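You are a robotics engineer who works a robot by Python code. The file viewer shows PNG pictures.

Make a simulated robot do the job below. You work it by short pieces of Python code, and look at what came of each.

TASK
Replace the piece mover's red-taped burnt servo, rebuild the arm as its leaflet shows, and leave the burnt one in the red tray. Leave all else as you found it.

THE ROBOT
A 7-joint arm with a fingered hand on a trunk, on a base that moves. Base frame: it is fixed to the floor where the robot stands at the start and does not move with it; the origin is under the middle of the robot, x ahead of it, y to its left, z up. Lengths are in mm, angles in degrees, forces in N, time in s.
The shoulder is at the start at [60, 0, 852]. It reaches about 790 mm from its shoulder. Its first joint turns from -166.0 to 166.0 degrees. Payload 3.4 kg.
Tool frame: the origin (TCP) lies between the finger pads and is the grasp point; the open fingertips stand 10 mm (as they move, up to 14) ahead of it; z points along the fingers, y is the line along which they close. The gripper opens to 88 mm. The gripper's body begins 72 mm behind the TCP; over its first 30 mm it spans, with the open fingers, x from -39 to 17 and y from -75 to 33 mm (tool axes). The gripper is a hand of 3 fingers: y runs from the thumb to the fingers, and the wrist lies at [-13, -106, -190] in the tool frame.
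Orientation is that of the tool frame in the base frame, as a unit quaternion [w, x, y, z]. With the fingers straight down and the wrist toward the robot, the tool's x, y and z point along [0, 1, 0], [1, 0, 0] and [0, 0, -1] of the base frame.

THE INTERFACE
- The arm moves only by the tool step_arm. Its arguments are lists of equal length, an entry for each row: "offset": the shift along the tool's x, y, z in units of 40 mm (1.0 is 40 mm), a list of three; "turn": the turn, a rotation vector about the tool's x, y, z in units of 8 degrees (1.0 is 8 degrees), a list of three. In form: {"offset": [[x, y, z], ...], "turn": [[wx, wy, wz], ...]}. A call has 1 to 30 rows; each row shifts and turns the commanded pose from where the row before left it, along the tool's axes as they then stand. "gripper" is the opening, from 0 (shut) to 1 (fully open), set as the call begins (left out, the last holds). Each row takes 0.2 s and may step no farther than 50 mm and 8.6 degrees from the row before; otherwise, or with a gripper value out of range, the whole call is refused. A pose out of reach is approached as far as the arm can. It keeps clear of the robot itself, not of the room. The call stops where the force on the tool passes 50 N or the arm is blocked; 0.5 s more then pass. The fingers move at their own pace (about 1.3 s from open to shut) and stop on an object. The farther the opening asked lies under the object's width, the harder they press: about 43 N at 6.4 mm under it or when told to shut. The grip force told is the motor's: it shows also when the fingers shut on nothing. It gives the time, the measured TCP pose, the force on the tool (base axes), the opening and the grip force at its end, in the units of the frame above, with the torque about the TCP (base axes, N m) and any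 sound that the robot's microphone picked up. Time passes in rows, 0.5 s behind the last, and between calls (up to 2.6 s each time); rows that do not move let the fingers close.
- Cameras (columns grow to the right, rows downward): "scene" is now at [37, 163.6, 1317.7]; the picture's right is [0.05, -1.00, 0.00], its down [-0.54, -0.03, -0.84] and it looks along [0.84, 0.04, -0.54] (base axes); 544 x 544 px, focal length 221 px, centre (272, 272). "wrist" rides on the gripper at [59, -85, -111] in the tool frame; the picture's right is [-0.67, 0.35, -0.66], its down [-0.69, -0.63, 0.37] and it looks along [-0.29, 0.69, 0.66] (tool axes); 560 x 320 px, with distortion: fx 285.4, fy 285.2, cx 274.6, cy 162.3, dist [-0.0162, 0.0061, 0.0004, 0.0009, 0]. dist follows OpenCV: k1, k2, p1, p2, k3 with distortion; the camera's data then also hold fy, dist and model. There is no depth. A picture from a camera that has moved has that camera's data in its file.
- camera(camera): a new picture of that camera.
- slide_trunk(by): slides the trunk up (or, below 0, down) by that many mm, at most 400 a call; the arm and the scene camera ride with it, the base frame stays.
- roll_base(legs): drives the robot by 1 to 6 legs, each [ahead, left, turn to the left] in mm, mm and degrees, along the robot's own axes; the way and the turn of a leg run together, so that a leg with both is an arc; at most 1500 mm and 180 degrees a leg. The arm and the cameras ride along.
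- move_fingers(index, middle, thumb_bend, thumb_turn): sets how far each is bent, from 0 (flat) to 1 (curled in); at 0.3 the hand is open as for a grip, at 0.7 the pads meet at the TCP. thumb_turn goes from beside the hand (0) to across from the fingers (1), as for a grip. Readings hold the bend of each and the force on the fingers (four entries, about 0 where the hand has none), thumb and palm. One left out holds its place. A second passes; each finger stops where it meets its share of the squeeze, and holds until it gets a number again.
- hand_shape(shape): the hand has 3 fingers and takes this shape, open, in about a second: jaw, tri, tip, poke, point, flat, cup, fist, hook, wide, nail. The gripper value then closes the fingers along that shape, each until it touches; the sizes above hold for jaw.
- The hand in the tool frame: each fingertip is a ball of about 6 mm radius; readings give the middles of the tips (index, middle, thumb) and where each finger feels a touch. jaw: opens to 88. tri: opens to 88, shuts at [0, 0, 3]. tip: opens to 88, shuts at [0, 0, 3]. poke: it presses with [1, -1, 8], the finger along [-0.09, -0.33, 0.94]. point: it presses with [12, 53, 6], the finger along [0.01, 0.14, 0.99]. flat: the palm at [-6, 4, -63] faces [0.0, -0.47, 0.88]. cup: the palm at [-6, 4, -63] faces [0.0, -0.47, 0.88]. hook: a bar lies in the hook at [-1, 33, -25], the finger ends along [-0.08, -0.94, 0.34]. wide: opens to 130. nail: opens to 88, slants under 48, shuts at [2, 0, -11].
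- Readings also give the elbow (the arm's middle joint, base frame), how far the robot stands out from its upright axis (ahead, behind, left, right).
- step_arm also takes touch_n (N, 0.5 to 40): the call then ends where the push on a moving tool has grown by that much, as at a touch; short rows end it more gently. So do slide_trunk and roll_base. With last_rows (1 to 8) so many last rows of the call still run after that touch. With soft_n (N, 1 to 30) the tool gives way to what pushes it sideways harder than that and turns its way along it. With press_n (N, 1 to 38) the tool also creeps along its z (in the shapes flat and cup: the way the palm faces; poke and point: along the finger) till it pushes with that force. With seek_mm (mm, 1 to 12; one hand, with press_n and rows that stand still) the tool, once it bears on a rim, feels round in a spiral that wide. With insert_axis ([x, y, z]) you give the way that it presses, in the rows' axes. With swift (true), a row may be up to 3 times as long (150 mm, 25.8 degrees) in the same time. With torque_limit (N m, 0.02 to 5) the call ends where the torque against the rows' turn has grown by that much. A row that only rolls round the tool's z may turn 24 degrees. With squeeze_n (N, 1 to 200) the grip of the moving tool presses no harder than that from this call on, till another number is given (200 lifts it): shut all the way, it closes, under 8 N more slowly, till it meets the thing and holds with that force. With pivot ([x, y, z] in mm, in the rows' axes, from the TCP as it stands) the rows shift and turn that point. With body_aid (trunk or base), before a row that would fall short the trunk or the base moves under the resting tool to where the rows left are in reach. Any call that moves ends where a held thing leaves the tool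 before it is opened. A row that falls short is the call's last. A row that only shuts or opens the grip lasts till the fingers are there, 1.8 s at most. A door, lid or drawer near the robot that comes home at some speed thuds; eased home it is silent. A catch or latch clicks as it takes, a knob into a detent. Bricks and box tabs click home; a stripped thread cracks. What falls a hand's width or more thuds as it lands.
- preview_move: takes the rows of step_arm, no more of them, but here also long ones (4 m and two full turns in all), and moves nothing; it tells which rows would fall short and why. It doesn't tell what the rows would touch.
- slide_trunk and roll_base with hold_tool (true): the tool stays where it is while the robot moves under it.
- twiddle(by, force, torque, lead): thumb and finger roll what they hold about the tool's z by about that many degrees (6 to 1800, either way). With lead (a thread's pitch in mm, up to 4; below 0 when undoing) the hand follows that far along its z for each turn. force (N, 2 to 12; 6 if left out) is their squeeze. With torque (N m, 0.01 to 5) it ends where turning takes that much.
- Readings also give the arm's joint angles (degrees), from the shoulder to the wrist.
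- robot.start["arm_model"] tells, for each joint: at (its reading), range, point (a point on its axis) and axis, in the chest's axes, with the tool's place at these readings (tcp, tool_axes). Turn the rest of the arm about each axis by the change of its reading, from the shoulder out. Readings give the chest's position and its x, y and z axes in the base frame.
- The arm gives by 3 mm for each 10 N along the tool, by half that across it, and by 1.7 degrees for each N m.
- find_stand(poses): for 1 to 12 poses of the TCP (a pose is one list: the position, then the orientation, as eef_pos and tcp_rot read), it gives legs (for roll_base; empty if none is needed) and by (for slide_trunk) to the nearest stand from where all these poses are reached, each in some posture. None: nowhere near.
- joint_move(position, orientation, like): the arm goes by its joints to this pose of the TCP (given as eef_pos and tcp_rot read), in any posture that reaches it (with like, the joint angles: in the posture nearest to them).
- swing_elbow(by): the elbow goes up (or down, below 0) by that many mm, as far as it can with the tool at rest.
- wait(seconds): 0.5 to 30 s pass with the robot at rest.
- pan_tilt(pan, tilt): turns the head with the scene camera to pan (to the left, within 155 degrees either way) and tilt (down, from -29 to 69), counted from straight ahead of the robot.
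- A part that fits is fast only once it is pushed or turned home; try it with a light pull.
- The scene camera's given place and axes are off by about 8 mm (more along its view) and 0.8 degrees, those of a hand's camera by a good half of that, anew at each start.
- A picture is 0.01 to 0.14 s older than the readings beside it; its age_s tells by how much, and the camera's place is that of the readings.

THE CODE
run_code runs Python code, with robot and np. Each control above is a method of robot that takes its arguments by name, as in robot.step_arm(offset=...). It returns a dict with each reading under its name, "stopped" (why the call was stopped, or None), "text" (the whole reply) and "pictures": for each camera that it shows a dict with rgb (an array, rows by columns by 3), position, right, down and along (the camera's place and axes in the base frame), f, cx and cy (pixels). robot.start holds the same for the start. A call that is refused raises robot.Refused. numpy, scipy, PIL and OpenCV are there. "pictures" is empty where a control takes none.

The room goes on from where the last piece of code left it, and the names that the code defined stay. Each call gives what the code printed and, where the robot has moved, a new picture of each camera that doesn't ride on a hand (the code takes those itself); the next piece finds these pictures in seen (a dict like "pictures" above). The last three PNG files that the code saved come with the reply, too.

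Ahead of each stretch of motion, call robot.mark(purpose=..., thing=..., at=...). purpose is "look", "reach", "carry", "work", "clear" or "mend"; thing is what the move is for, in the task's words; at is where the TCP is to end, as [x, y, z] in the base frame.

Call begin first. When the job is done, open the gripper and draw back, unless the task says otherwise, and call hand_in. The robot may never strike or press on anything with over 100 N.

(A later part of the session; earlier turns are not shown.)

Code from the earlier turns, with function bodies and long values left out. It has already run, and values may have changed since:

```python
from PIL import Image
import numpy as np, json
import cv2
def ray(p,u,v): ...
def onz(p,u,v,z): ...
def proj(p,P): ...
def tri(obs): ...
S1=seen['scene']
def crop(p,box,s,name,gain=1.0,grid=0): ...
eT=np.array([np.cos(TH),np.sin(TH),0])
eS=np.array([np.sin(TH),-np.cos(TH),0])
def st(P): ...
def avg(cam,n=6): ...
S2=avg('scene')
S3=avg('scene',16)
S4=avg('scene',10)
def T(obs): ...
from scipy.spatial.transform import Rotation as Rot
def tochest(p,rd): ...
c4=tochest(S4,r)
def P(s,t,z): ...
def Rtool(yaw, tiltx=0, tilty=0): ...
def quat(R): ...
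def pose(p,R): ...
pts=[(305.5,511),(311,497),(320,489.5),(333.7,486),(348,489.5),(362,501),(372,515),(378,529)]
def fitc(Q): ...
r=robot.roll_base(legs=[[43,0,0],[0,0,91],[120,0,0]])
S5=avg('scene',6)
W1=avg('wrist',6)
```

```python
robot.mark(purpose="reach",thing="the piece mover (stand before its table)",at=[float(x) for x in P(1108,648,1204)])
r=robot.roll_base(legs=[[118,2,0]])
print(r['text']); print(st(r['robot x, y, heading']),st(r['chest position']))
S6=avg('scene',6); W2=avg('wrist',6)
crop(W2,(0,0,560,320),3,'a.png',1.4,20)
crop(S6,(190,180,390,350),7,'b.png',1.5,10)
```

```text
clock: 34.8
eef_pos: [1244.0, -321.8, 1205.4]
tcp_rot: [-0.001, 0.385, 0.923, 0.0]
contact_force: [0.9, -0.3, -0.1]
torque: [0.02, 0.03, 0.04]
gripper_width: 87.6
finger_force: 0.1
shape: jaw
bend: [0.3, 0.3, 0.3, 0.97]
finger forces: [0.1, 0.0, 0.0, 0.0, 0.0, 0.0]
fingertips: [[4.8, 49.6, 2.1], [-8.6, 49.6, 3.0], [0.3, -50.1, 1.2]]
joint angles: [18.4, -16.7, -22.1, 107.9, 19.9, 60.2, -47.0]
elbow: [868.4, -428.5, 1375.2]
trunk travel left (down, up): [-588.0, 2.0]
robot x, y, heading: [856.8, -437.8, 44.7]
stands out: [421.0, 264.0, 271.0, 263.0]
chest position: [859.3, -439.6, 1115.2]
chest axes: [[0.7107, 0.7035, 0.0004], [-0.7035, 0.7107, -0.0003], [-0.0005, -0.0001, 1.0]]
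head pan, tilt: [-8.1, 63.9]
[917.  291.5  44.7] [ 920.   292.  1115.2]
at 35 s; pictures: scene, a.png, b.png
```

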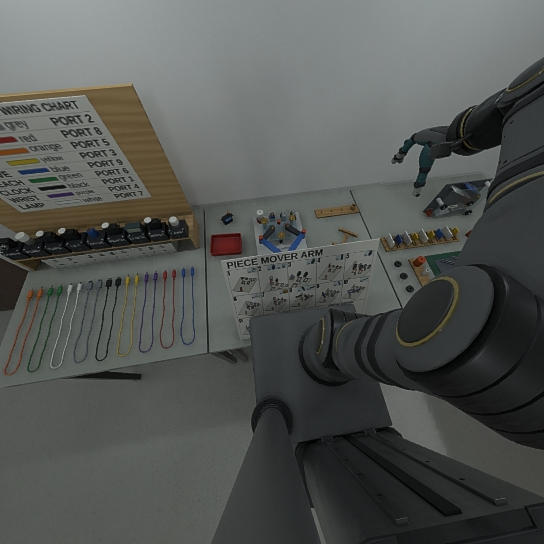

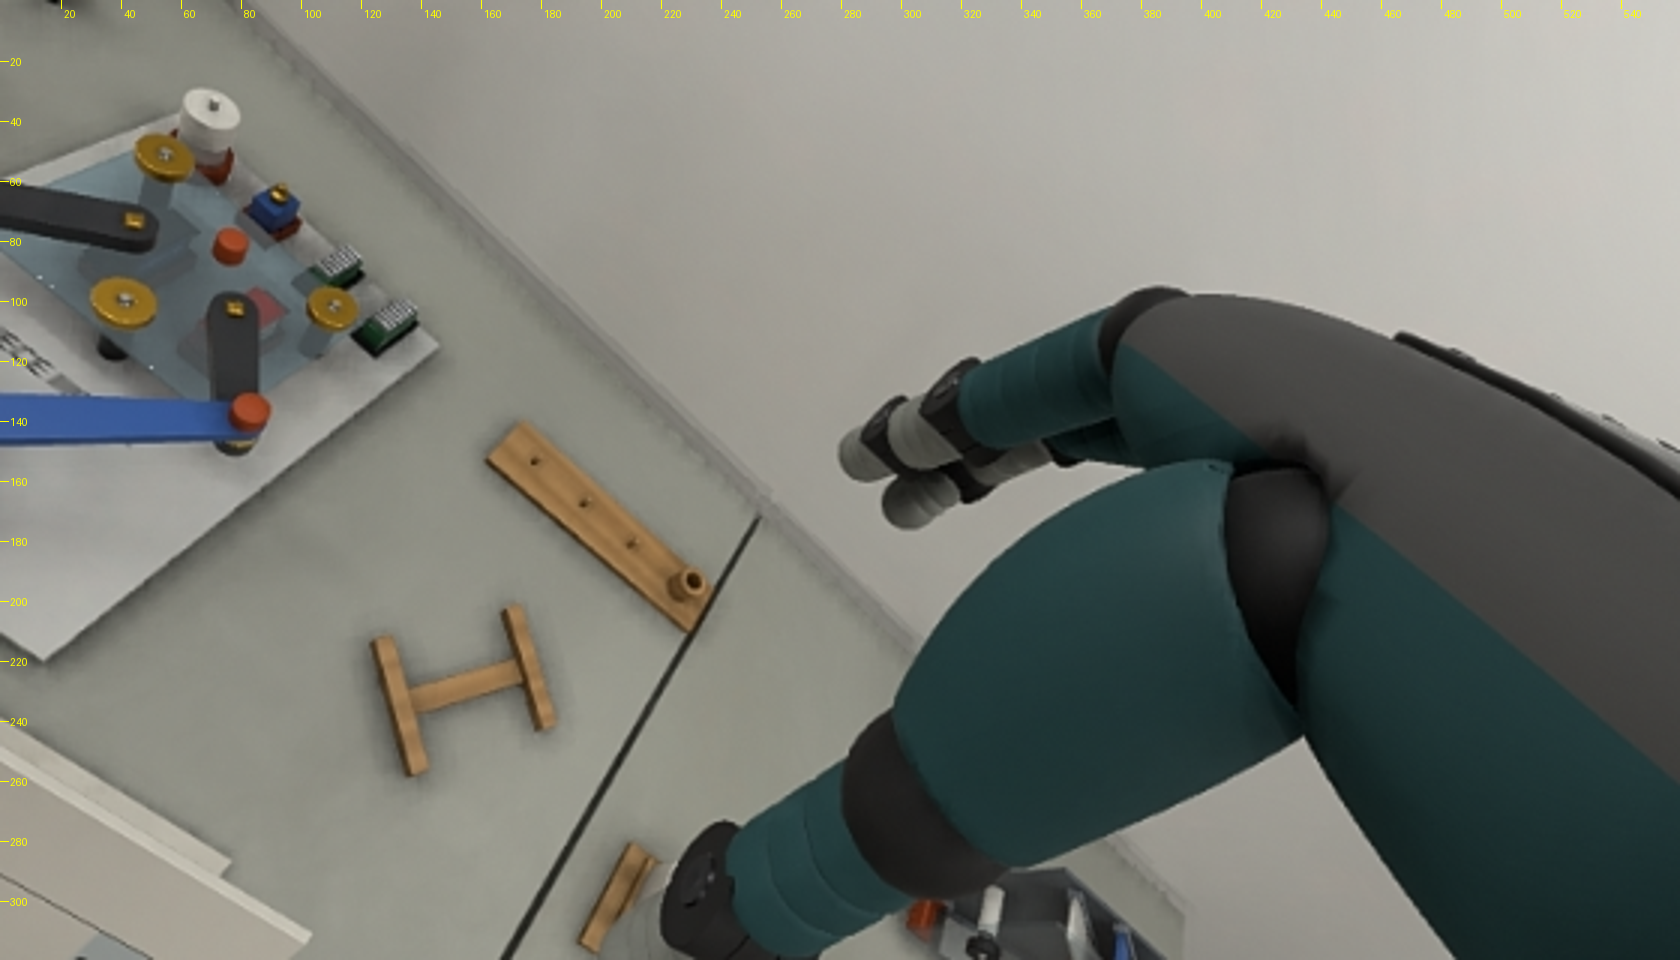

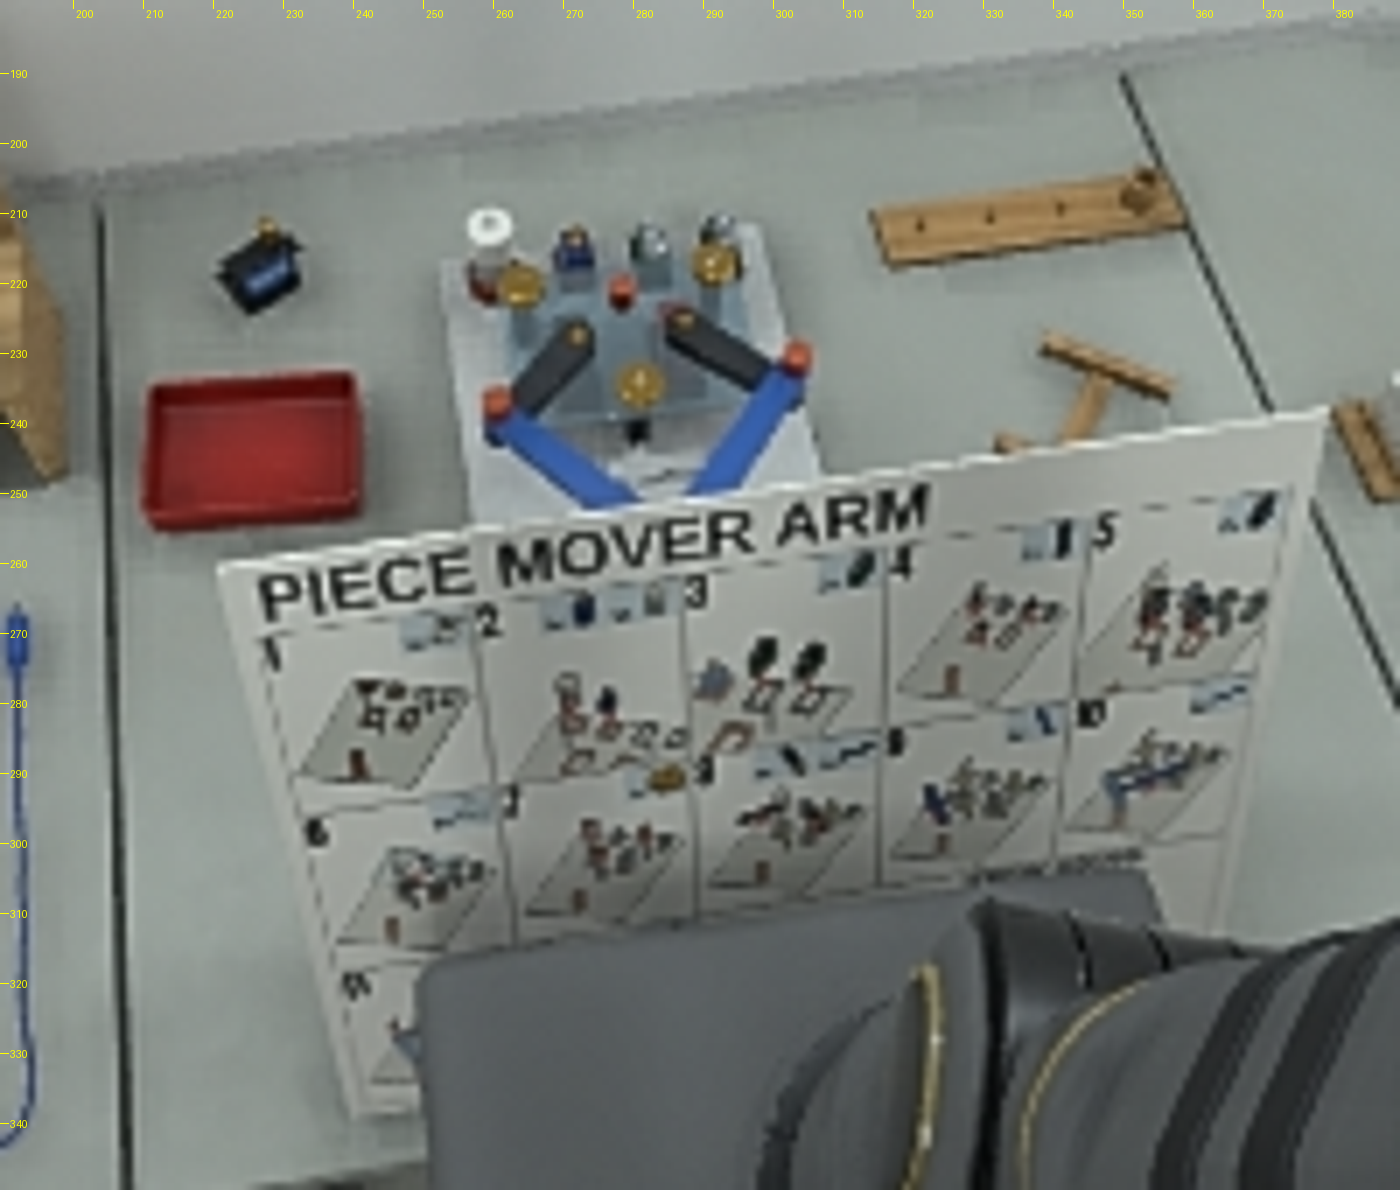

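```python
def c3(x,y): return (x/3-.5+.0, y/3-.5)
F={'nutL':((326,87),(166,154)),'nutR':((461,219),(334,305)),'nutF':((305,201),(126,298)),'knob':((380,158),(231,240)),'capR':((411,292),(251,407)),
 'shaftL':((308,136),(134,219)),'shaftR':((388,214),(235,307)),'plateBR':((537,267),(440,345)),'cup':((755,479),(693,580)),'peg1':((620,368),(536,460)),'peg2':((663,406),(586,501)),'peg3':((703,444),(634,542)),
 'pb1':((604,338),(520,421)),'pb2':((577,366),(486,458)),'pb3':((753,524),(690,631)),'H1':((494,507),(371,641)),'H2':((612,487),(520,603)),'H3':((642,590),(554,724)),'tabback':((805,438),(760,517))}
for k,(a,b) in F.items(): print(k,T([(W1,*c3(*a)),(W2,*c3(*b))]))
AM=robot.start['arm_model']
def fk(q):
    Rr=np.eye(3);tt=np.zeros(3);pts=[]
    for i in range(7):
        ax=np.array(AM['axis'][i]);ax=ax/np.linalg.norm(ax);pt=np.array(AM['point'][i])
        pts.append(Rr@pt+tt)
        Ri=Rot.from_rotvec(ax*np.radians(q[i]-AM['at'][i])).as_matrix()
        tt=tt+Rr@(pt-Ri@pt);Rr=Rr@Ri
    return Rr@np.array(AM['tcp'])+tt, Rr@np.array(AM['tool_axes']).T, np.array(pts)
def fkb(q,rd):
    c=np.array(rd['chest position']);A=np.array(rd['chest axes'])
    p,R,pts=fk(q); return c+A.T@p, A.T@R, c+pts@A
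def getR(rd):
    w,x,y,z=rd['tcp_rot']; return Rot.from_quat([x,y,z,w]).as_matrix()
print(fkb(r['joint angles'],r)[0],r['eef_pos'],fkb(r['joint angles'],r)[2][3],r['elbow'])
def rows_to(p0,R0,wps):
    off=[];tr=[];p,R=np.array(p0,float),R0
    for p1,R1 in wps:
        off.append([float(x) for x in R.T@(p1-p)/40]); tr.append([float(x) for x in np.degrees(Rot.from_matrix(R.T@R1).as_rotvec())/8]); p,R=p1,R1
    return off,tr
o,t_=rows_to(r['eef_pos'],getR(r),[(P(882,720,1100),Rtool(-90)),(P(882,700,860),Rtool(-90)),(P(1230,925,900),Rtool(-28)),(P(1230,925,830),Rtool(-28))])
print(robot.preview_move(offset=o,turn=t_))
```

```text
nutL (array([818.2, 876.9, 841.5]), array([0.9, 1. ]))
nutR (array([929.5, 874.3, 843.8]), array([0.9, 1. ]))
nutF (array([874.3, 796.1, 845.6]), array([1.1, 1.2]))
knob (array([874.3, 858.5, 849. ]), array([1.2, 1.4]))
capR (array([954.3, 781.4, 870.2]), array([0.8, 1. ]))
shaftL (array([845.3, 828.6, 851.8]), array([1.2, 1.4]))
shaftR (array([905.4, 828.3, 850.6]), array([0.9, 1. ]))
plateBR (array([975.6, 940.2, 792.8]), array([0.6, 0.6]))
cup (array([1211.8,  918.6,  817.2]), array([0.4, 0.4]))
peg1 (array([1073.7,  915. ,  803.6]), array([0.6, 0.7]))
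peg2 (array([1117.7,  915.3,  806.4]), array([0.5, 0.5]))
peg3 (array([1162.6,  917.6,  804.8]), array([0.5, 0.6]))
pb1 (array([1048.5,  944.1,  784.2]), array([0.4, 0.4]))
pb2 (array([1049.6,  902.1,  784.6]), array([0.6, 0.6]))
pb3 (array([1235.2,  893.3,  803.7]), array([0.3, 0.3]))
H1 (array([1076.2,  756.7,  790.9]), array([0.6, 0.6]))
H2 (array([1127.8,  829.3,  797.8]), array([0.5, 0.5]))
H3 (array([1192.7,  783.7,  791.9]), array([0.5, 0.6]))
tabback (array([1247.7, 1048.8,  771.2]), array([0.4, 0.5]))
[1245.4514142  -319.77176515 1205.36865953] [1244.0, -321.8, 1205.4] [ 868.50073065 -428.37098738 1374.09890035] [868.4, -428.5, 1375.2]
{'stopped': None, 'text': 'every row is in reach\nfingertips at the last pose, as now bent (base frame): [[1572.0, -187.0, 828.0], [1577.0, -200.0, 827.0], [1479.0, -222.0, 829.0]]', 'every row is in reach': '', 'fingertips at the last pose, as now bent (base frame)': [[1572.0, -187.0, 828.0], [1577.0, -200.0, 827.0], [1479.0, -222.0, 829.0]], 'pictures': {}}
at 35 s; pictures: scene
```

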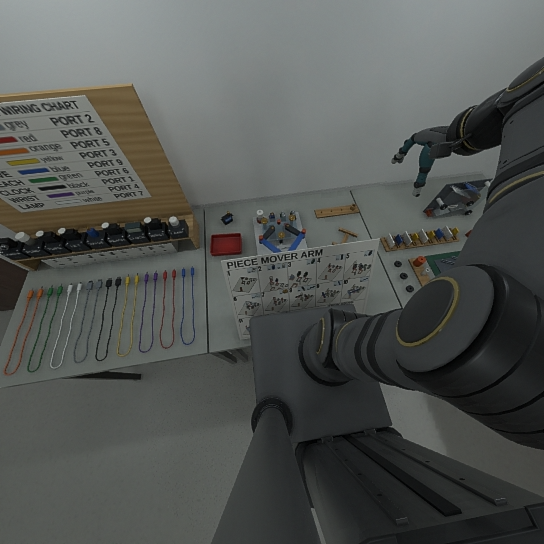

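```python
from scipy.spatial.transform import Slerp
from scipy.optimize import least_squares
import pickle,time
LA=np.array([436.,783.]);LB=np.array([594.,1044.])
def dleaf(Pw):
    Pw=np.atleast_2d(Pw); s=Pw@eS; tz=np.c_[Pw@eT,Pw[:,2]]
    u=np.clip((tz-LA)@(LB-LA)/((LB-LA)@(LB-LA)),0,1); d=np.linalg.norm(tz-LA-u[:,None]*(LB-LA),axis=1)
    return np.hypot(d,np.maximum(0,np.maximum(672-s,s-1112)))
HS=np.array([[0,-50,1,8],[0,-50,-50,16],[0,-45,-90,32],[0,50,2,15],[0,50,-40,20],[0,20,-80,30],[-11,-21,-87,50],[-12,-60,-130,50],[-13,-106,-190,58],[59,-85,-111,30]],float)
def handclear(p,R): return float((dleaf(p+HS[:,:3]@R.T)-HS[:,3]).min())
def armclear(q,rd):
    p,R,pts=fkb(q,rd); S,E,Wr=pts[1],pts[3],pts[5]
    ax3=(pts[2]-S)/np.linalg.norm(pts[2]-S); ax5=(Wr-pts[4])/np.linalg.norm(Wr-pts[4])
    u=np.linspace(0,1,12)[:,None]
    return dict(up=round(float(dleaf(S+ax3*u*200).min()-50)),el=round(float(dleaf(E)[0]-62)),fore=round(float(dleaf(Wr-ax5*u*260).min()-45)),hand=round(handclear(p,R)))
def yawof(R): 
    y=R[:,1]; return float(np.degrees(np.arctan2(-y@eS,y@eT)))
cur=r
def show(rd,extra=''):
    R=getR(rd)
    print(extra,'t=%.1f'%rd['clock'],'stop=',rd['stopped'],'tcp',st(rd['eef_pos']),'yaw %.1f'%yawof(R),'zax',np.round([R[:,2]@eS,R[:,2]@eT],3),'F',st(rd['contact_force']),'Tq',np.round(np.array([np.array(rd['torque'])@eS,np.array(rd['torque'])@eT,rd['torque'][2]]),2),'w',rd['gripper_width'],'grip',rd['finger_force'],'ff',rd['finger forces'])
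    print('   q',rd['joint angles'],'elbow',st(rd['elbow']),'clear',armclear(rd['joint angles'],rd),'trunk',rd['trunk travel left (down, up)'][1],{k:v for k,v in rd.items() if 'sound' in k or 'heard' in k or 'touch' in k or 'mean' in k})
def path(p0,R0,wps,vmax=36.,wmax=7.,rnd=25.,ramp=3):
    ps=[np.array(p0,float)]+[np.array(w[0],float) for w in wps]; Rs=[R0]+[w[1] for w in wps]
    L=[max(np.linalg.norm(ps[i+1]-ps[i])/vmax,np.degrees(Rot.from_matrix(Rs[i].T@Rs[i+1]).magnitude())/wmax,1e-4) for i in range(len(wps))]
    U=np.r_[0,np.cumsum(L)]; sl=Slerp(U,Rot.from_matrix(Rs)); ps=np.array(ps)
    pos=lambda u: np.array([np.interp(u,U,ps[:,k]) for k in range(3)])
    n=1
    while True:
        w=np.array([min(1,(i+.7)/ramp,(n-i-.3)/ramp) for i in range(n)])
        if w.sum()>=U[-1]: break
        n+=1
    us=np.minimum(np.cumsum(w)/w.sum()*U[-1],U[-1]); out=[]
    for u in us:
        h=min(rnd/vmax,u,U[-1]-u)
        out.append((np.mean([pos(x) for x in np.linspace(u-h,u+h,9)],0),sl([u]).as_matrix()[0]))
    return out
CMD=[np.array(r['eef_pos'],float),getR(r)]
LOG=[]
def send(pts,base=None,**kw):
    global cur
    p0,R0=base if base else CMD
    o,t_=rows_to(p0,R0,pts)
    rd=robot.step_arm(offset=o,turn=t_,**kw); cur=rd; LOG.append((pts[-1],kw,{k:v for k,v in rd.items() if k!='pictures'}))
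    if rd['stopped'] is None and not any(k in kw for k in('press_n','soft_n')): CMD[:]=[pts[-1][0].copy(),pts[-1][1].copy()]
    else: CMD[:]=[np.array(rd['eef_pos'],float),getR(rd)]
    return rd
def go(wps,vmax=36.,wmax=7.,rnd=25.,ramp=3,minclear=15,**kw):
    pts=path(CMD[0],CMD[1],wps,vmax,wmax,rnd,ramp)
    hc=min(handclear(*x) for x in pts)
    assert hc>minclear,('hand clearance',hc)
    for i in range(0,len(pts),30):
        rd=send(pts[i:i+30],**kw)
        if rd['stopped']: break
    return rd
def mark(purpose,thing,p): robot.mark(purpose=purpose,thing=thing,at=[round(float(x),1) for x in p])
PIC={}
def snap(name,n=5,gain=1.4,save='a.png',s=3):
    w=avg('wrist',n); w['rd']={k:v for k,v in cur.items() if k!='pictures'}; w['cmd']=(CMD[0].copy(),CMD[1].copy()); PIC[name]=w
    if save: crop(w,(0,0,560,320),s,save,gain,20)
    return w
W1['rd']=None;W2['rd']={k:v for k,v in r.items() if k!='pictures'};PIC['W1']=W1;PIC['W2']=W2
mark('reach','the tip pin',P(875,700,875))
rd=go([(P(940,690,1130),Rtool(-22)),(P(865,700,1040),Rtool(-45))])
show(rd); print(rd['text']); print(st(CMD[0]))
w=snap('A1')
```

```text
t=38.3 stop= None tcp [ 863.3  701.1 1038.5] yaw -45.1 zax [ 0.004 -0.   ] F [ 0.2 -0.2  0.4] Tq [-0.02 -0.01  0.01] w 87.6 grip 0.0 ff [0.1, 0.0, 0.1, 0.0, 0.0, 0.1]
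   q [61.6, -25.3, 77.9, 127.7, -12.5, 40.7, 71.7] elbow [ 812.3  334.1 1351.7] clear {'up': 194, 'el': 344, 'fore': 143, 'hand': 66} trunk 2.0 {}
clock: 38.3
eef_pos: [1106.8, -108.9, 1038.5]
tcp_rot: [0.002, 0.706, 0.708, 0.0]
contact_force: [0.0, -0.3, 0.4]
torque: [-0.02, 0.01, 0.01]
gripper_width: 87.6
finger_force: 0.0
shape: jaw
bend: [0.3, 0.3, 0.3, 0.97]
finger forces: [0.1, 0.0, 0.1, 0.0, 0.0, 0.1]
fingertips: [[4.8, 49.6, 2.1], [-8.6, 49.6, 3.0], [0.3, -50.1, 1.2]]
joint angles: [61.6, -25.3, 77.9, 127.7, -12.5, 40.7, 71.7]
elbow: [812.4, -333.9, 1351.7]
joints allow a turn about the tool's z of: [150.0, -50.0]
trunk travel left (down, up): [-588.0, 2.0]
robot x, y, heading: [856.7, -437.8, 44.7]
stands out: [458.0, 264.0, 271.0, 263.0]
chest position: [857.8, -439.5, 1115.2]
chest axes: [[0.7107, 0.7035, 0.0006], [-0.7035, 0.7107, -0.0008], [-0.001, 0.0002, 1.0]]
head pan, tilt: [-8.1, 63.9]
[ 865.  700. 1040.]
at 38 s; pictures: scene, a.png
```

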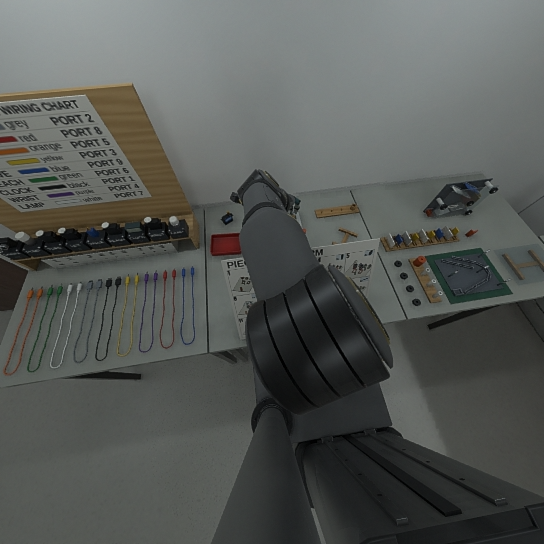

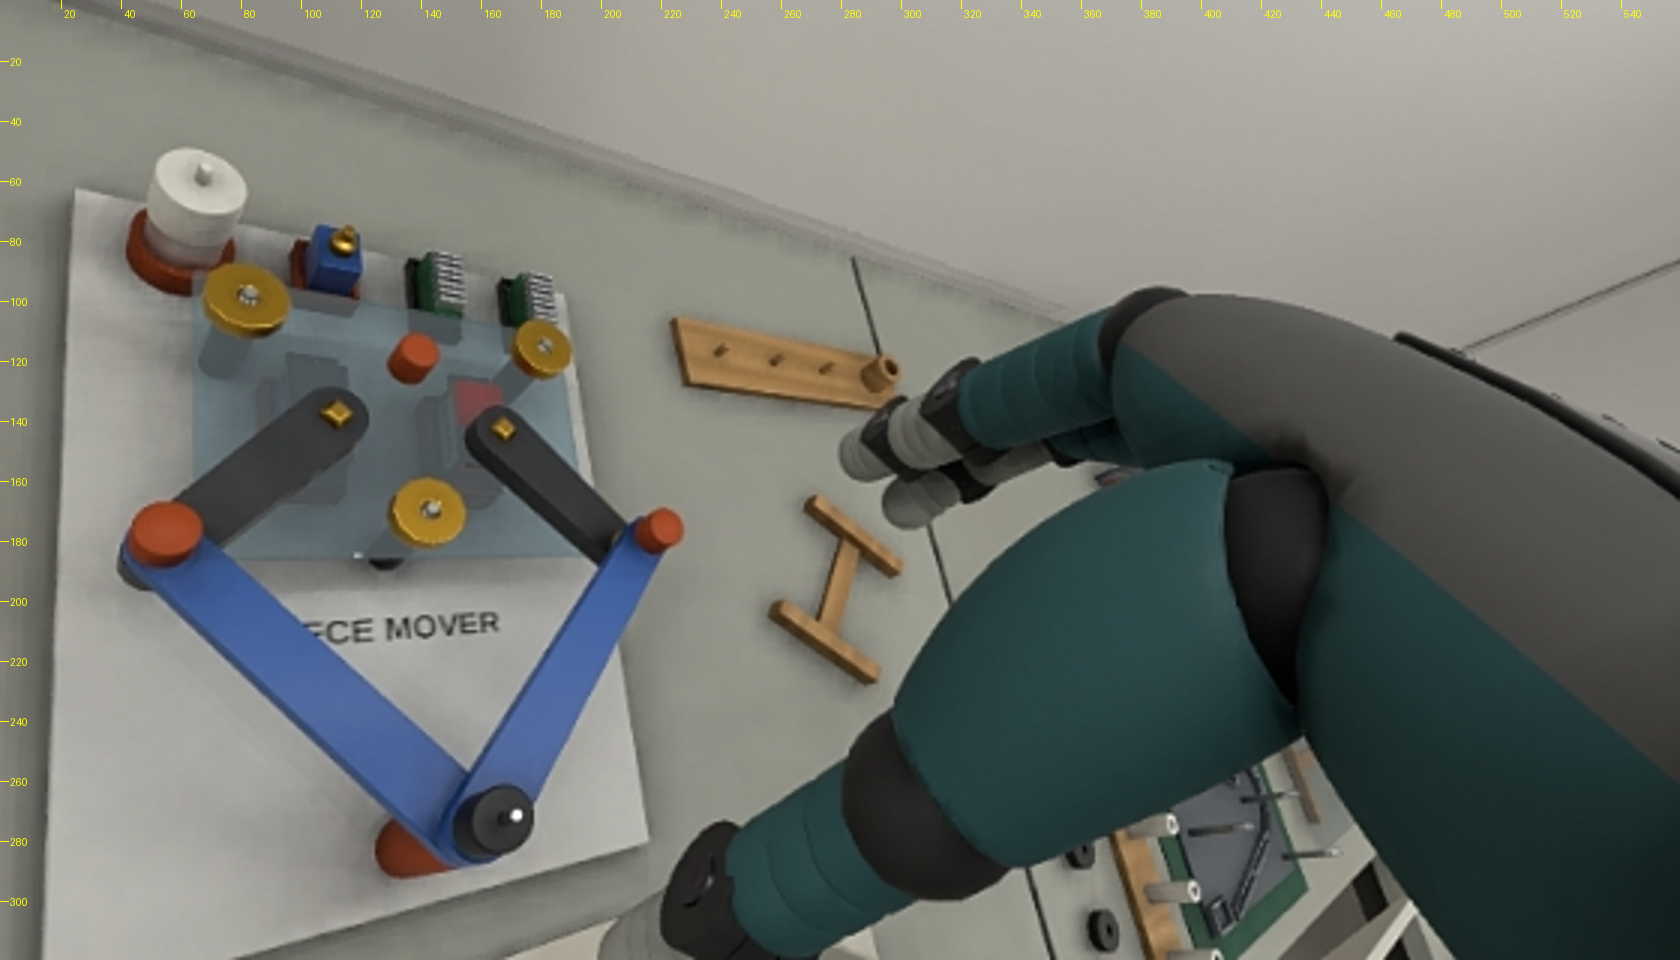

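```python
A1=PIC['A1']
G={'nutL':(249,293),'nutR':(545,345),'nutF':(434,507),'knob':(420,351),'capR':(664,527),'shaftL':(339,411),'shaftR':(505,426),'plateBR':(564,292),'cup':(888,366),'peg1':(725,346),'peg2':(780,355),'peg3':(831,364),'pb1':(674,318),'pb2':(687,383),'H1':(779,599),'H2':(817,494),'H3':(903,566),'tabback':(853,258)}
for k,(a,b) in F.items():
    if k in G: print(k,T([(W1,*c3(*a)),(W2,*c3(*b)),(A1,*c3(*G[k]))]))
print('capL',T([(W1,*c3(166,76)),(A1,*c3(167,529))]))
for z in (870,880,890): print(z,st(onz(A1,*c3(500,820),z)))
mark('reach','the tip pin',P(875,695,875))
rd=go([(P(868,705,965),Rtool(-90))],vmax=25,gripper=0.55)
show(rd); print(rd['fingertips'])
w=snap('A2')
```

```text
nutL (array([819.4, 877. , 844.4]), array([1.5, 1.5, 3.6]))
nutR (array([929.6, 876.1, 844.3]), array([1.3, 1.4, 2.6]))
nutF (array([874.6, 798.1, 845.8]), array([1.7, 1.6, 3.4]))
knob (array([874.2, 860.9, 848.9]), array([1.6, 1.8, 3.2]))
capR (array([954.8, 782.4, 871.4]), array([1.4, 1.3, 2.6]))
shaftL (array([844.3, 832.2, 849.5]), array([1.5, 1.8, 3.2]))
shaftR (array([904.6, 832.4, 848.1]), array([1.3, 1.7, 3.2]))
plateBR (array([975.3, 944.8, 790.6]), array([1. , 1.3, 2.6]))
cup (array([1215.8,  930.1,  806.1]), array([0.6, 1.4, 1.7]))
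peg1 (array([1074.3,  924.2,  796.6]), array([1.1, 1.8, 3.1]))
peg2 (array([1119.3,  926.2,  796.8]), array([0.9, 1.7, 2.6]))
peg3 (array([1164.6,  926.5,  797.6]), array([1. , 1.6, 2.4]))
pb1 (array([1048.7,  945.6,  786.2]), array([1.1, 1.2, 2.6]))
pb2 (array([1049.8,  903.6,  785.5]), array([1., 1., 2.]))
H1 (array([1077.6,  763.2,  788.6]), array([2.6, 3.4, 5.9]))
H2 (array([1129. ,  834.7,  791.7]), array([0.7, 1.2, 1.5]))
H3 (array([1193.6,  786.2,  790.4]), array([1. , 1.1, 1.5]))
tabback (array([1246.1, 1045.8,  777.7]), array([1.2, 0.8, 2.1]))
capL (array([793.2, 783. , 866. ]), array([2. , 3.5]))
870 [877.  688.5 870. ]
880 [872.9 688.4 880. ]
890 [868.7 688.3 890. ]
 t=40.8 stop= None tcp [869.  707.  964.2] yaw -90.0 zax [0.006 0.004] F [-0.7 -0.4  0. ] Tq [0.   0.01 0.02] w 47.1 grip 0.1 ff [0.0, 0.0, 0.0, 0.1, 0.1, 0.1]
   q [97.6, -47.3, 109.2, 111.6, 9.3, 60.6, 99.4] elbow [ 726.8  410.7 1283.9] clear {'up': 194, 'el': 239, 'fore': 101, 'hand': 53} trunk 2.0 {}
[[4.8, 29.9, 2.7], [-8.9, 29.4, 3.0], [1.0, -31.4, 1.7]]
at 41 s; pictures: scene, a.png
```

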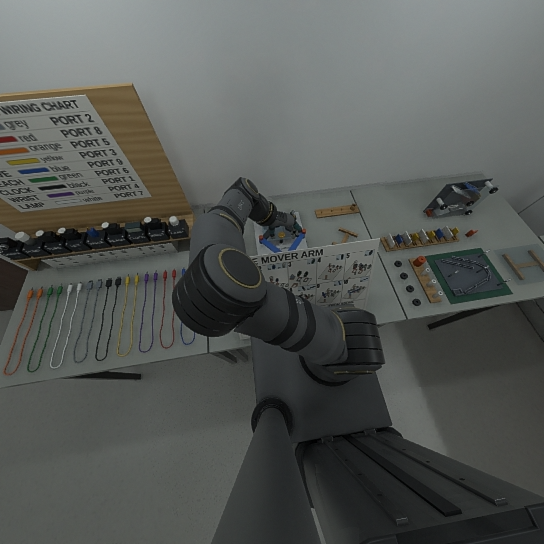

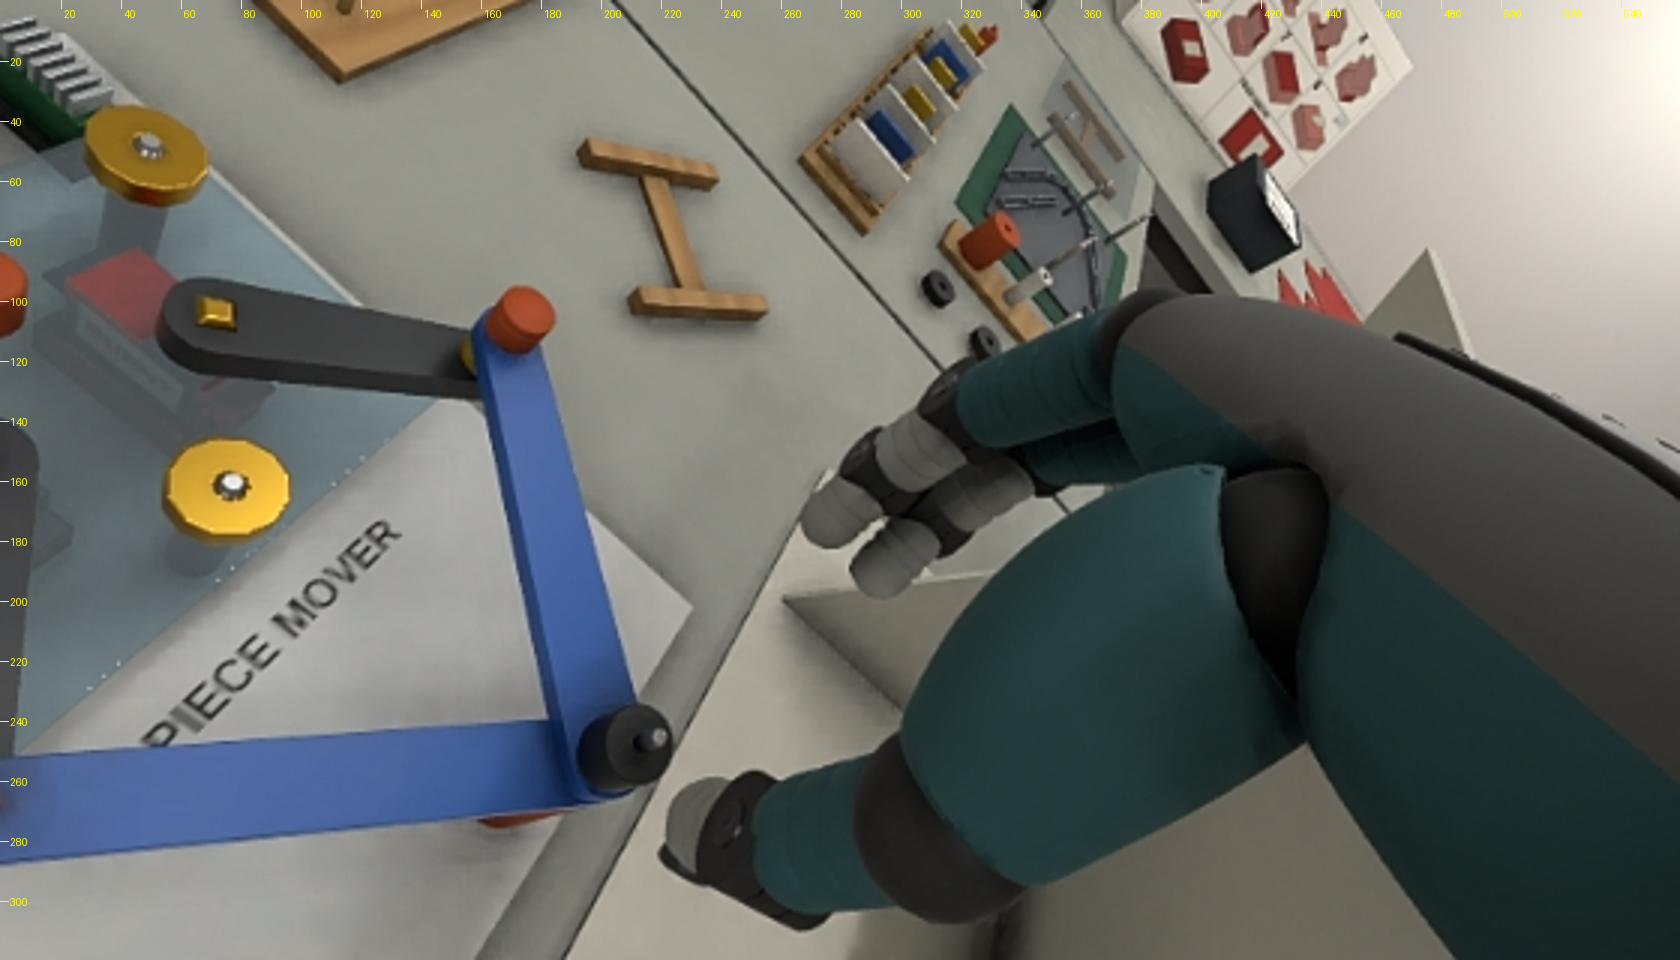

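```python
from PIL import ImageDraw
def sheet(items,name,half=12,s=10,cols=6,gain=1.4):
    n=len(items);rows=(n+cols-1)//cols;Wd=2*half*s
    im=Image.new('RGB',(cols*Wd,rows*Wd))
    for i,(lab,p,u,v) in enumerate(items):
        a=np.clip(p['rgb']*gain,0,255).astype(np.uint8)
        M=np.array([[1/s,0,u-half+.5/s],[0,1/s,v-half+.5/s]])
        c=cv2.warpAffine(a,M,(Wd,Wd),flags=cv2.INTER_CUBIC|cv2.WARP_INVERSE_MAP)
        t=Image.fromarray(c);d=ImageDraw.Draw(t);m=half*s
        for a_,b_ in((-3*s,-s),(s,3*s)):
            d.line([(m+a_,m),(m+b_,m)],fill=(0,255,0));d.line([(m,m+a_),(m,m+b_)],fill=(0,255,0))
        d.ellipse([m-1,m-1,m+1,m+1],fill=(255,0,255))
        d.text((2,2),'%s %.1f,%.1f'%(lab,u,v),fill=(255,255,0)); d.rectangle([0,0,Wd-1,Wd-1],outline=(0,0,0))
        im.paste(t,((i%cols)*Wd,(i//cols)*Wd))
    im.save(name)
OBS={}
def addobs(pic,d):
    for k,v in d.items(): OBS[(pic,k)]=c3(*v)
addobs('W1',{k:F[k][0] for k in('nutL','nutR','nutF','shaftL','shaftR','plateBR','pb1','pb2','tabback')})
addobs('W2',{k:F[k][1] for k in('nutL','nutR','nutF','shaftL','shaftR','plateBR','pb1','pb2','tabback')})
addobs('A1',{k:G[k] for k in('nutL','nutR','nutF','shaftL','shaftR','plateBR','pb1','tabback')})
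addobs('A1',{'pb2':(687,381),'plateFR':(648,841),'pin':(516,815),'capR':(664,525),'Ha':(779,599),'Hb':(817,494),'Hc':(903,566),'Hd':(882,672)})
addobs('A2',{'nutR':(150,144),'nutF':(232,483),'shaftR':(216,309),'plateFR':(692,606),'pin':(659,737),'capR':(523,310),'pb2':(342,76),'Ha':(634,286),'Hb':(588,138),'Hc':(719,166),'Hd':(768,298)})
addobs('W2',{'plateFR':(44,659),'capR':(251,407),'Ha':(371,641),'Hb':(501,607),'Hc':(556,720),'Hd':(410,770)})
addobs('W1',{'capR':(411,292)})
items=[(a+' '+b,PIC[a],*v) for (a,b),v in OBS.items()]
sheet(items[:28],'a.png',cols=7); sheet(items[28:],'b.png',cols=7)
```

```text
at 41 s; pictures: a.png, b.png
```

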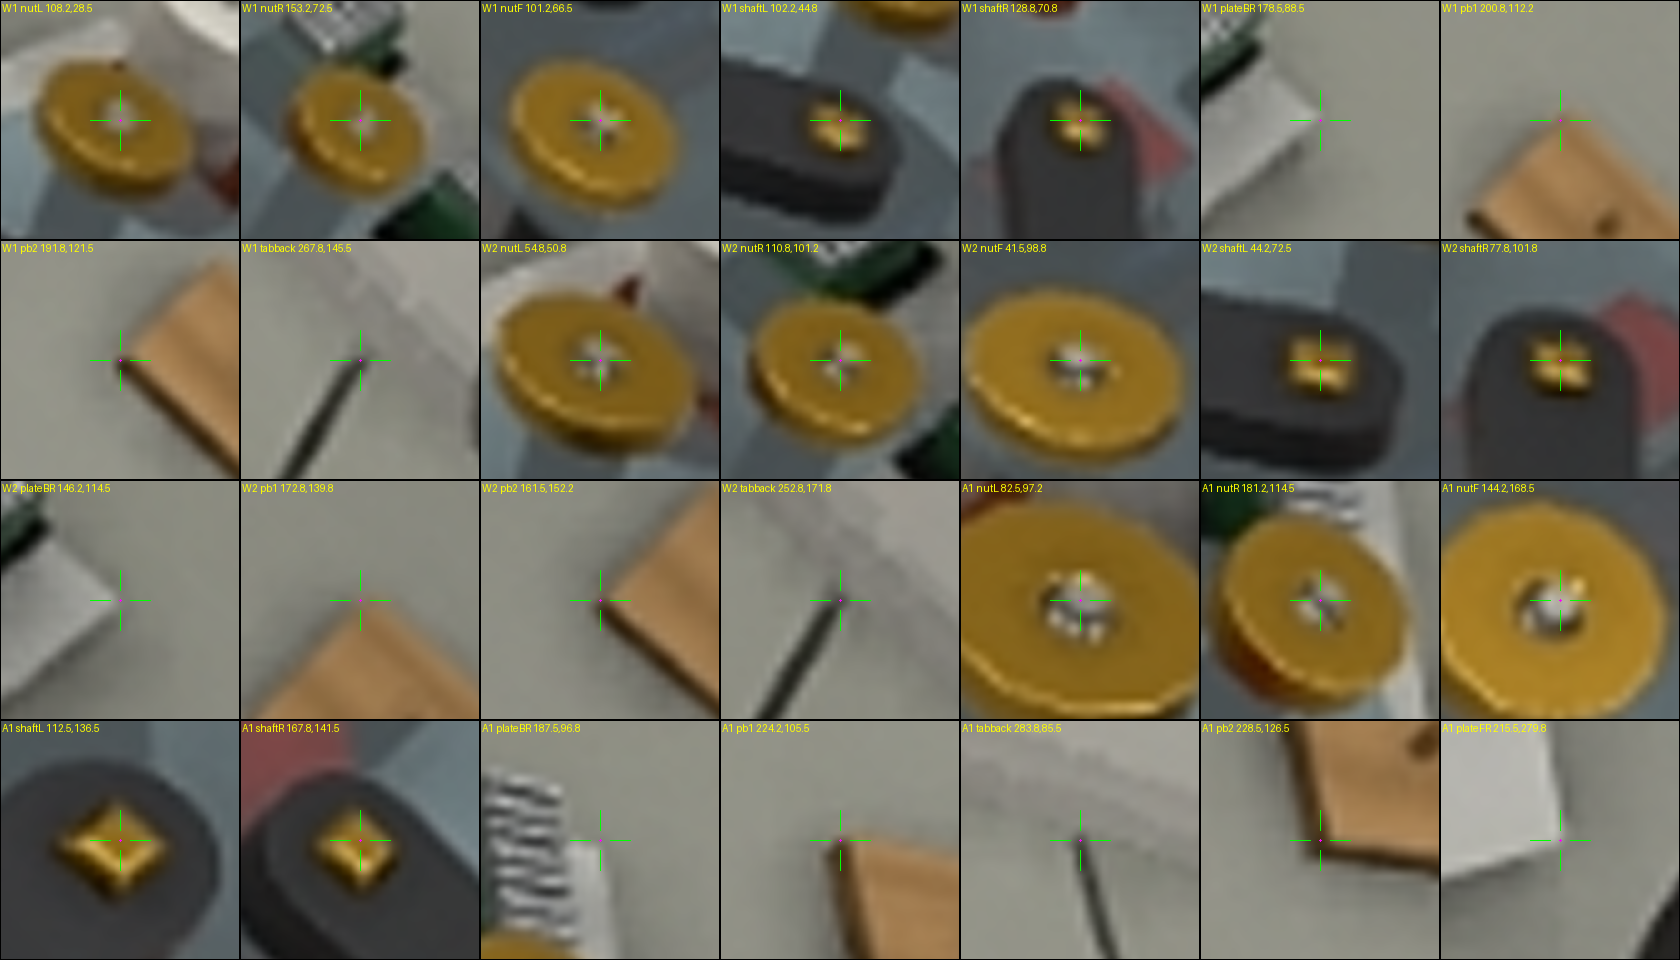

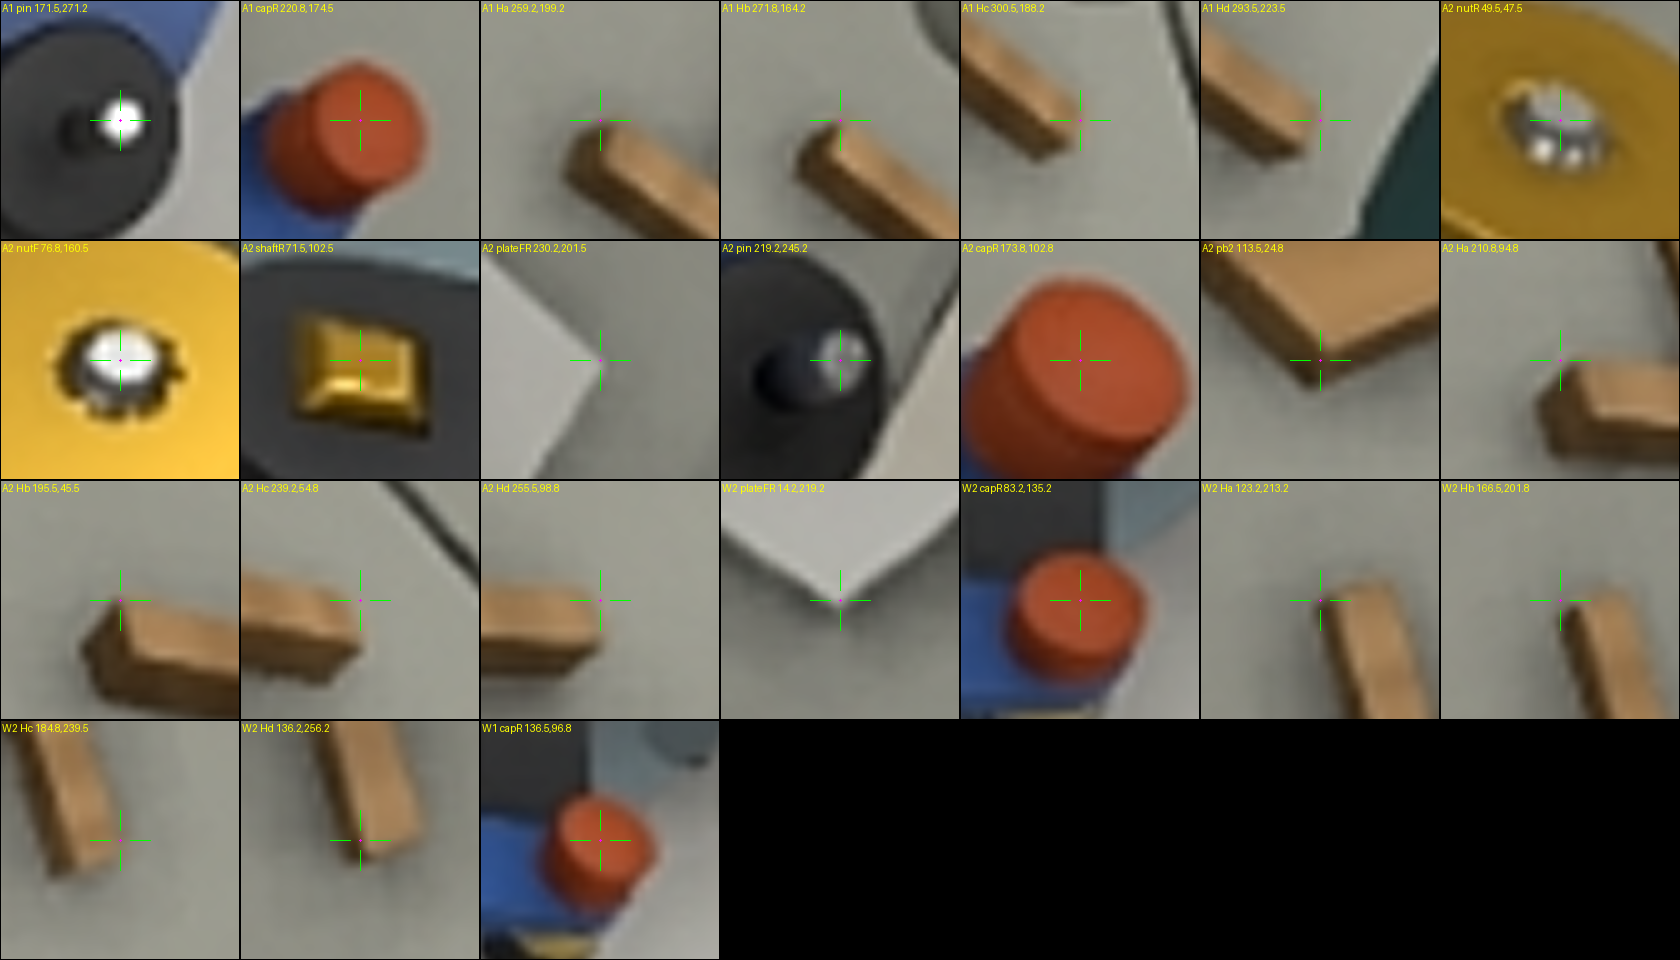

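```python
def adj(pic,d):
    for k,(a,b) in d.items(): u,v=OBS[(pic,k)]; OBS[(pic,k)]=(u+a,v+b)
adj('W1',dict(nutR=(.3,0),nutF=(.2,0),plateBR=(-.3,0),pb2=(.2,0),capR=(.6,-.3)))
adj('W2',dict(nutF=(-.1,0),pb1=(.2,.2),pb2=(.2,0),plateFR=(0,.4),capR=(.3,0)))
adj('A1',dict(nutL=(.3,-.3),nutF=(0,-.1),shaftL=(-.2,0),shaftR=(0,.1),plateBR=(-.3,.2),pb2=(.3,.1),plateFR=(.2,.2),pin=(.2,.1),capR=(.9,.8)))
adj('A2',dict(nutR=(.3,-1.2),nutF=(.1,-.6),shaftR=(.2,-.3),plateFR=(.4,.1),pin=(.1,0),capR=(1.7,0),pb2=(.1,-.5)))
for k in list(OBS):
    if k[1][0]=='H': del OBS[k]
def camM(p): return np.stack([p['right'],p['down'],p['along']],1)
for k in('W2','A1','A2'):
    p=PIC[k];R=getR(p['rd']);print(k,np.round(R.T@(p['position']-np.array(p['rd']['eef_pos'])),2),np.round((R.T@camM(p)).T,4).tolist())
A2=PIC['A2']
print(robot.camera(camera='wrist')['text'])
```

```text
W2 [  59.19  -83.39 -108.93] [[-0.6688, 0.3471, -0.6574], [-0.6861, -0.6287, 0.366], [-0.2863, 0.696, 0.6586]]
A1 [  60.62  -83.91 -111.21] [[-0.6691, 0.3488, -0.6561], [-0.6863, -0.6286, 0.3659], [-0.2848, 0.6952, 0.66]]
A2 [  59.84  -84.75 -109.97] [[-0.6709, 0.347, -0.6552], [-0.6831, -0.6331, 0.3641], [-0.2886, 0.6919, 0.6618]]
taken
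at 41 s; pictures: none, as the robot has not moved
```

```python
def fixcam(p,x,n=None):
    M=camM(p); U_,_,V_=np.linalg.svd(M); M=U_@V_
    pos=np.array(p['position'],float)
    if n is not None:
        M=Rot.from_rotvec(np.radians(n[3:])).as_matrix()@M; pos=pos+n[:3]
    q={k:v for k,v in p.items()}
    q['position']=pos+M@x[:3]; M=M@Rot.from_rotvec(np.radians(x[3:6])).as_matrix()
    q['right'],q['down'],q['along']=M.T
    return q
def BA(sp=0.5,sr=0.1,extra=None,verbose=True):
    pics=sorted({a for a,b in OBS}); names=sorted({b for a,b in OBS if sum(1 for c,d in OBS if d==b)>1})
    X0=np.array([tri([(PIC[a],*v) for (a,b),v in OBS.items() if b==n])[0] for n in names])
    def un(x): return x[:6],{a:x[6+6*i:12+6*i] for i,a in enumerate(pics)},{n:x[6+6*len(pics)+3*i:9+6*len(pics)+3*i] for i,n in enumerate(names)}
    def res(x):
        m,N,X=un(x); C={a:fixcam(PIC[a],m,N[a]) for a in pics}
        e=[(proj(C[a],X[b])[0]-v)/0.3 for (a,b),v in OBS.items() if b in X]
        e+=[m[:3]/4,m[3:]/0.45]+[np.r_[N[a][:3]/sp,N[a][3:]/sr] for a in pics]
        if extra: e+=extra(m,N,X,C)
        return np.concatenate(e)
    s=least_squares(res,np.r_[np.zeros(6+6*len(pics)),X0.ravel()],loss='soft_l1',f_scale=2)
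    m,N,X=un(s.x); C={a:fixcam(PIC[a],m,N[a]) for a in pics}
    cov=np.linalg.inv(s.jac.T@s.jac)
    if verbose:
        e=np.array([proj(C[a],X[b])[0]-v for (a,b),v in OBS.items() if b in X])
        print('cost',round(s.cost,1),'rms',np.sqrt((e**2).mean()).round(2),'mount',m.round(2),'+-',np.sqrt(np.diag(cov))[:6].round(2))
        print({a:N[a].round(2).tolist() for a in pics}); print({n:st(X[n]).tolist() for n in names})
        print('big',[(k,np.round(x,1).tolist()) for k,x in zip([k for k in OBS if k[1] in X],e) if np.abs(x).max()>0.7])
    return m,N,X,C
_=BA(0.01,0.002); m,N,X,C=BA(0.6,0.15)
crop(A2,(200,120,340,320),6,'a.png',1.5,10)
```

```text
cost 48.0 rms 0.37 mount [ 1.77 -3.03  3.6  -0.86  0.58  0.1 ] +- [2.9  1.73 2.97 0.14 0.11 0.1 ]
{'A1': [0.0, -0.0, 0.0, -0.0, -0.0, -0.0], 'A2': [-0.0, 0.0, -0.0, 0.0, 0.0, 0.0], 'W1': [0.0, -0.0, -0.0, -0.0, -0.0, -0.0], 'W2': [-0.0, 0.0, 0.0, 0.0, 0.0, 0.0]}
{'capR': [964.3, 784.3, 872.3], 'nutF': [884.0, 801.9, 843.3], 'nutL': [829.6, 883.2, 839.8], 'nutR': [940.7, 879.2, 843.4], 'pb1': [1060.9, 946.7, 784.9], 'pb2': [1061.3, 903.9, 786.0], 'pin': [881.5, 687.9, 884.6], 'plateBR': [987.0, 947.5, 787.5], 'plateFR': [981.6, 664.0, 789.9], 'shaftL': [853.9, 837.3, 844.8], 'shaftR': [914.7, 835.7, 846.5], 'tabback': [1259.2, 1043.4, 778.5]}
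big [(('W1', 'shaftL'), [-0.0, 1.0]), (('A1', 'nutR'), [0.8, -0.5]), (('A1', 'plateFR'), [0.0, -0.8]), (('A1', 'capR'), [0.0, -0.7]), (('A2', 'nutR'), [-0.1, 1.1]), (('W2', 'plateFR'), [-1.7, 0.3])]
cost 16.2 rms 0.17 mount [ 3.26 -1.31  4.23 -0.02  0.39 -0.24] +- [3.2  2.18 3.36 0.25 0.2  0.24]
{'A1': [0.3, 0.1, -0.3, -0.07, 0.08, -0.06], 'A2': [-0.2, -0.06, 0.05, 0.0, 0.03, 0.13], 'W1': [0.27, -0.04, -0.23, -0.02, -0.16, -0.0], 'W2': [-0.36, 0.01, 0.51, 0.16, 0.09, -0.06]}
{'capR': [961.6, 784.8, 877.0], 'nutF': [881.9, 800.5, 850.1], 'nutL': [827.5, 878.9, 848.6], 'nutR': [936.9, 877.7, 849.6], 'pb1': [1055.1, 946.8, 792.2], 'pb2': [1056.1, 904.6, 792.5], 'pin': [881.5, 689.2, 889.1], 'plateBR': [981.9, 946.0, 795.4], 'plateFR': [980.8, 666.8, 795.4], 'shaftL': [851.9, 834.4, 853.1], 'shaftR': [911.7, 834.3, 852.7], 'tabback': [1250.3, 1045.7, 785.6]}
big []
at 41 s; pictures: a.png
```

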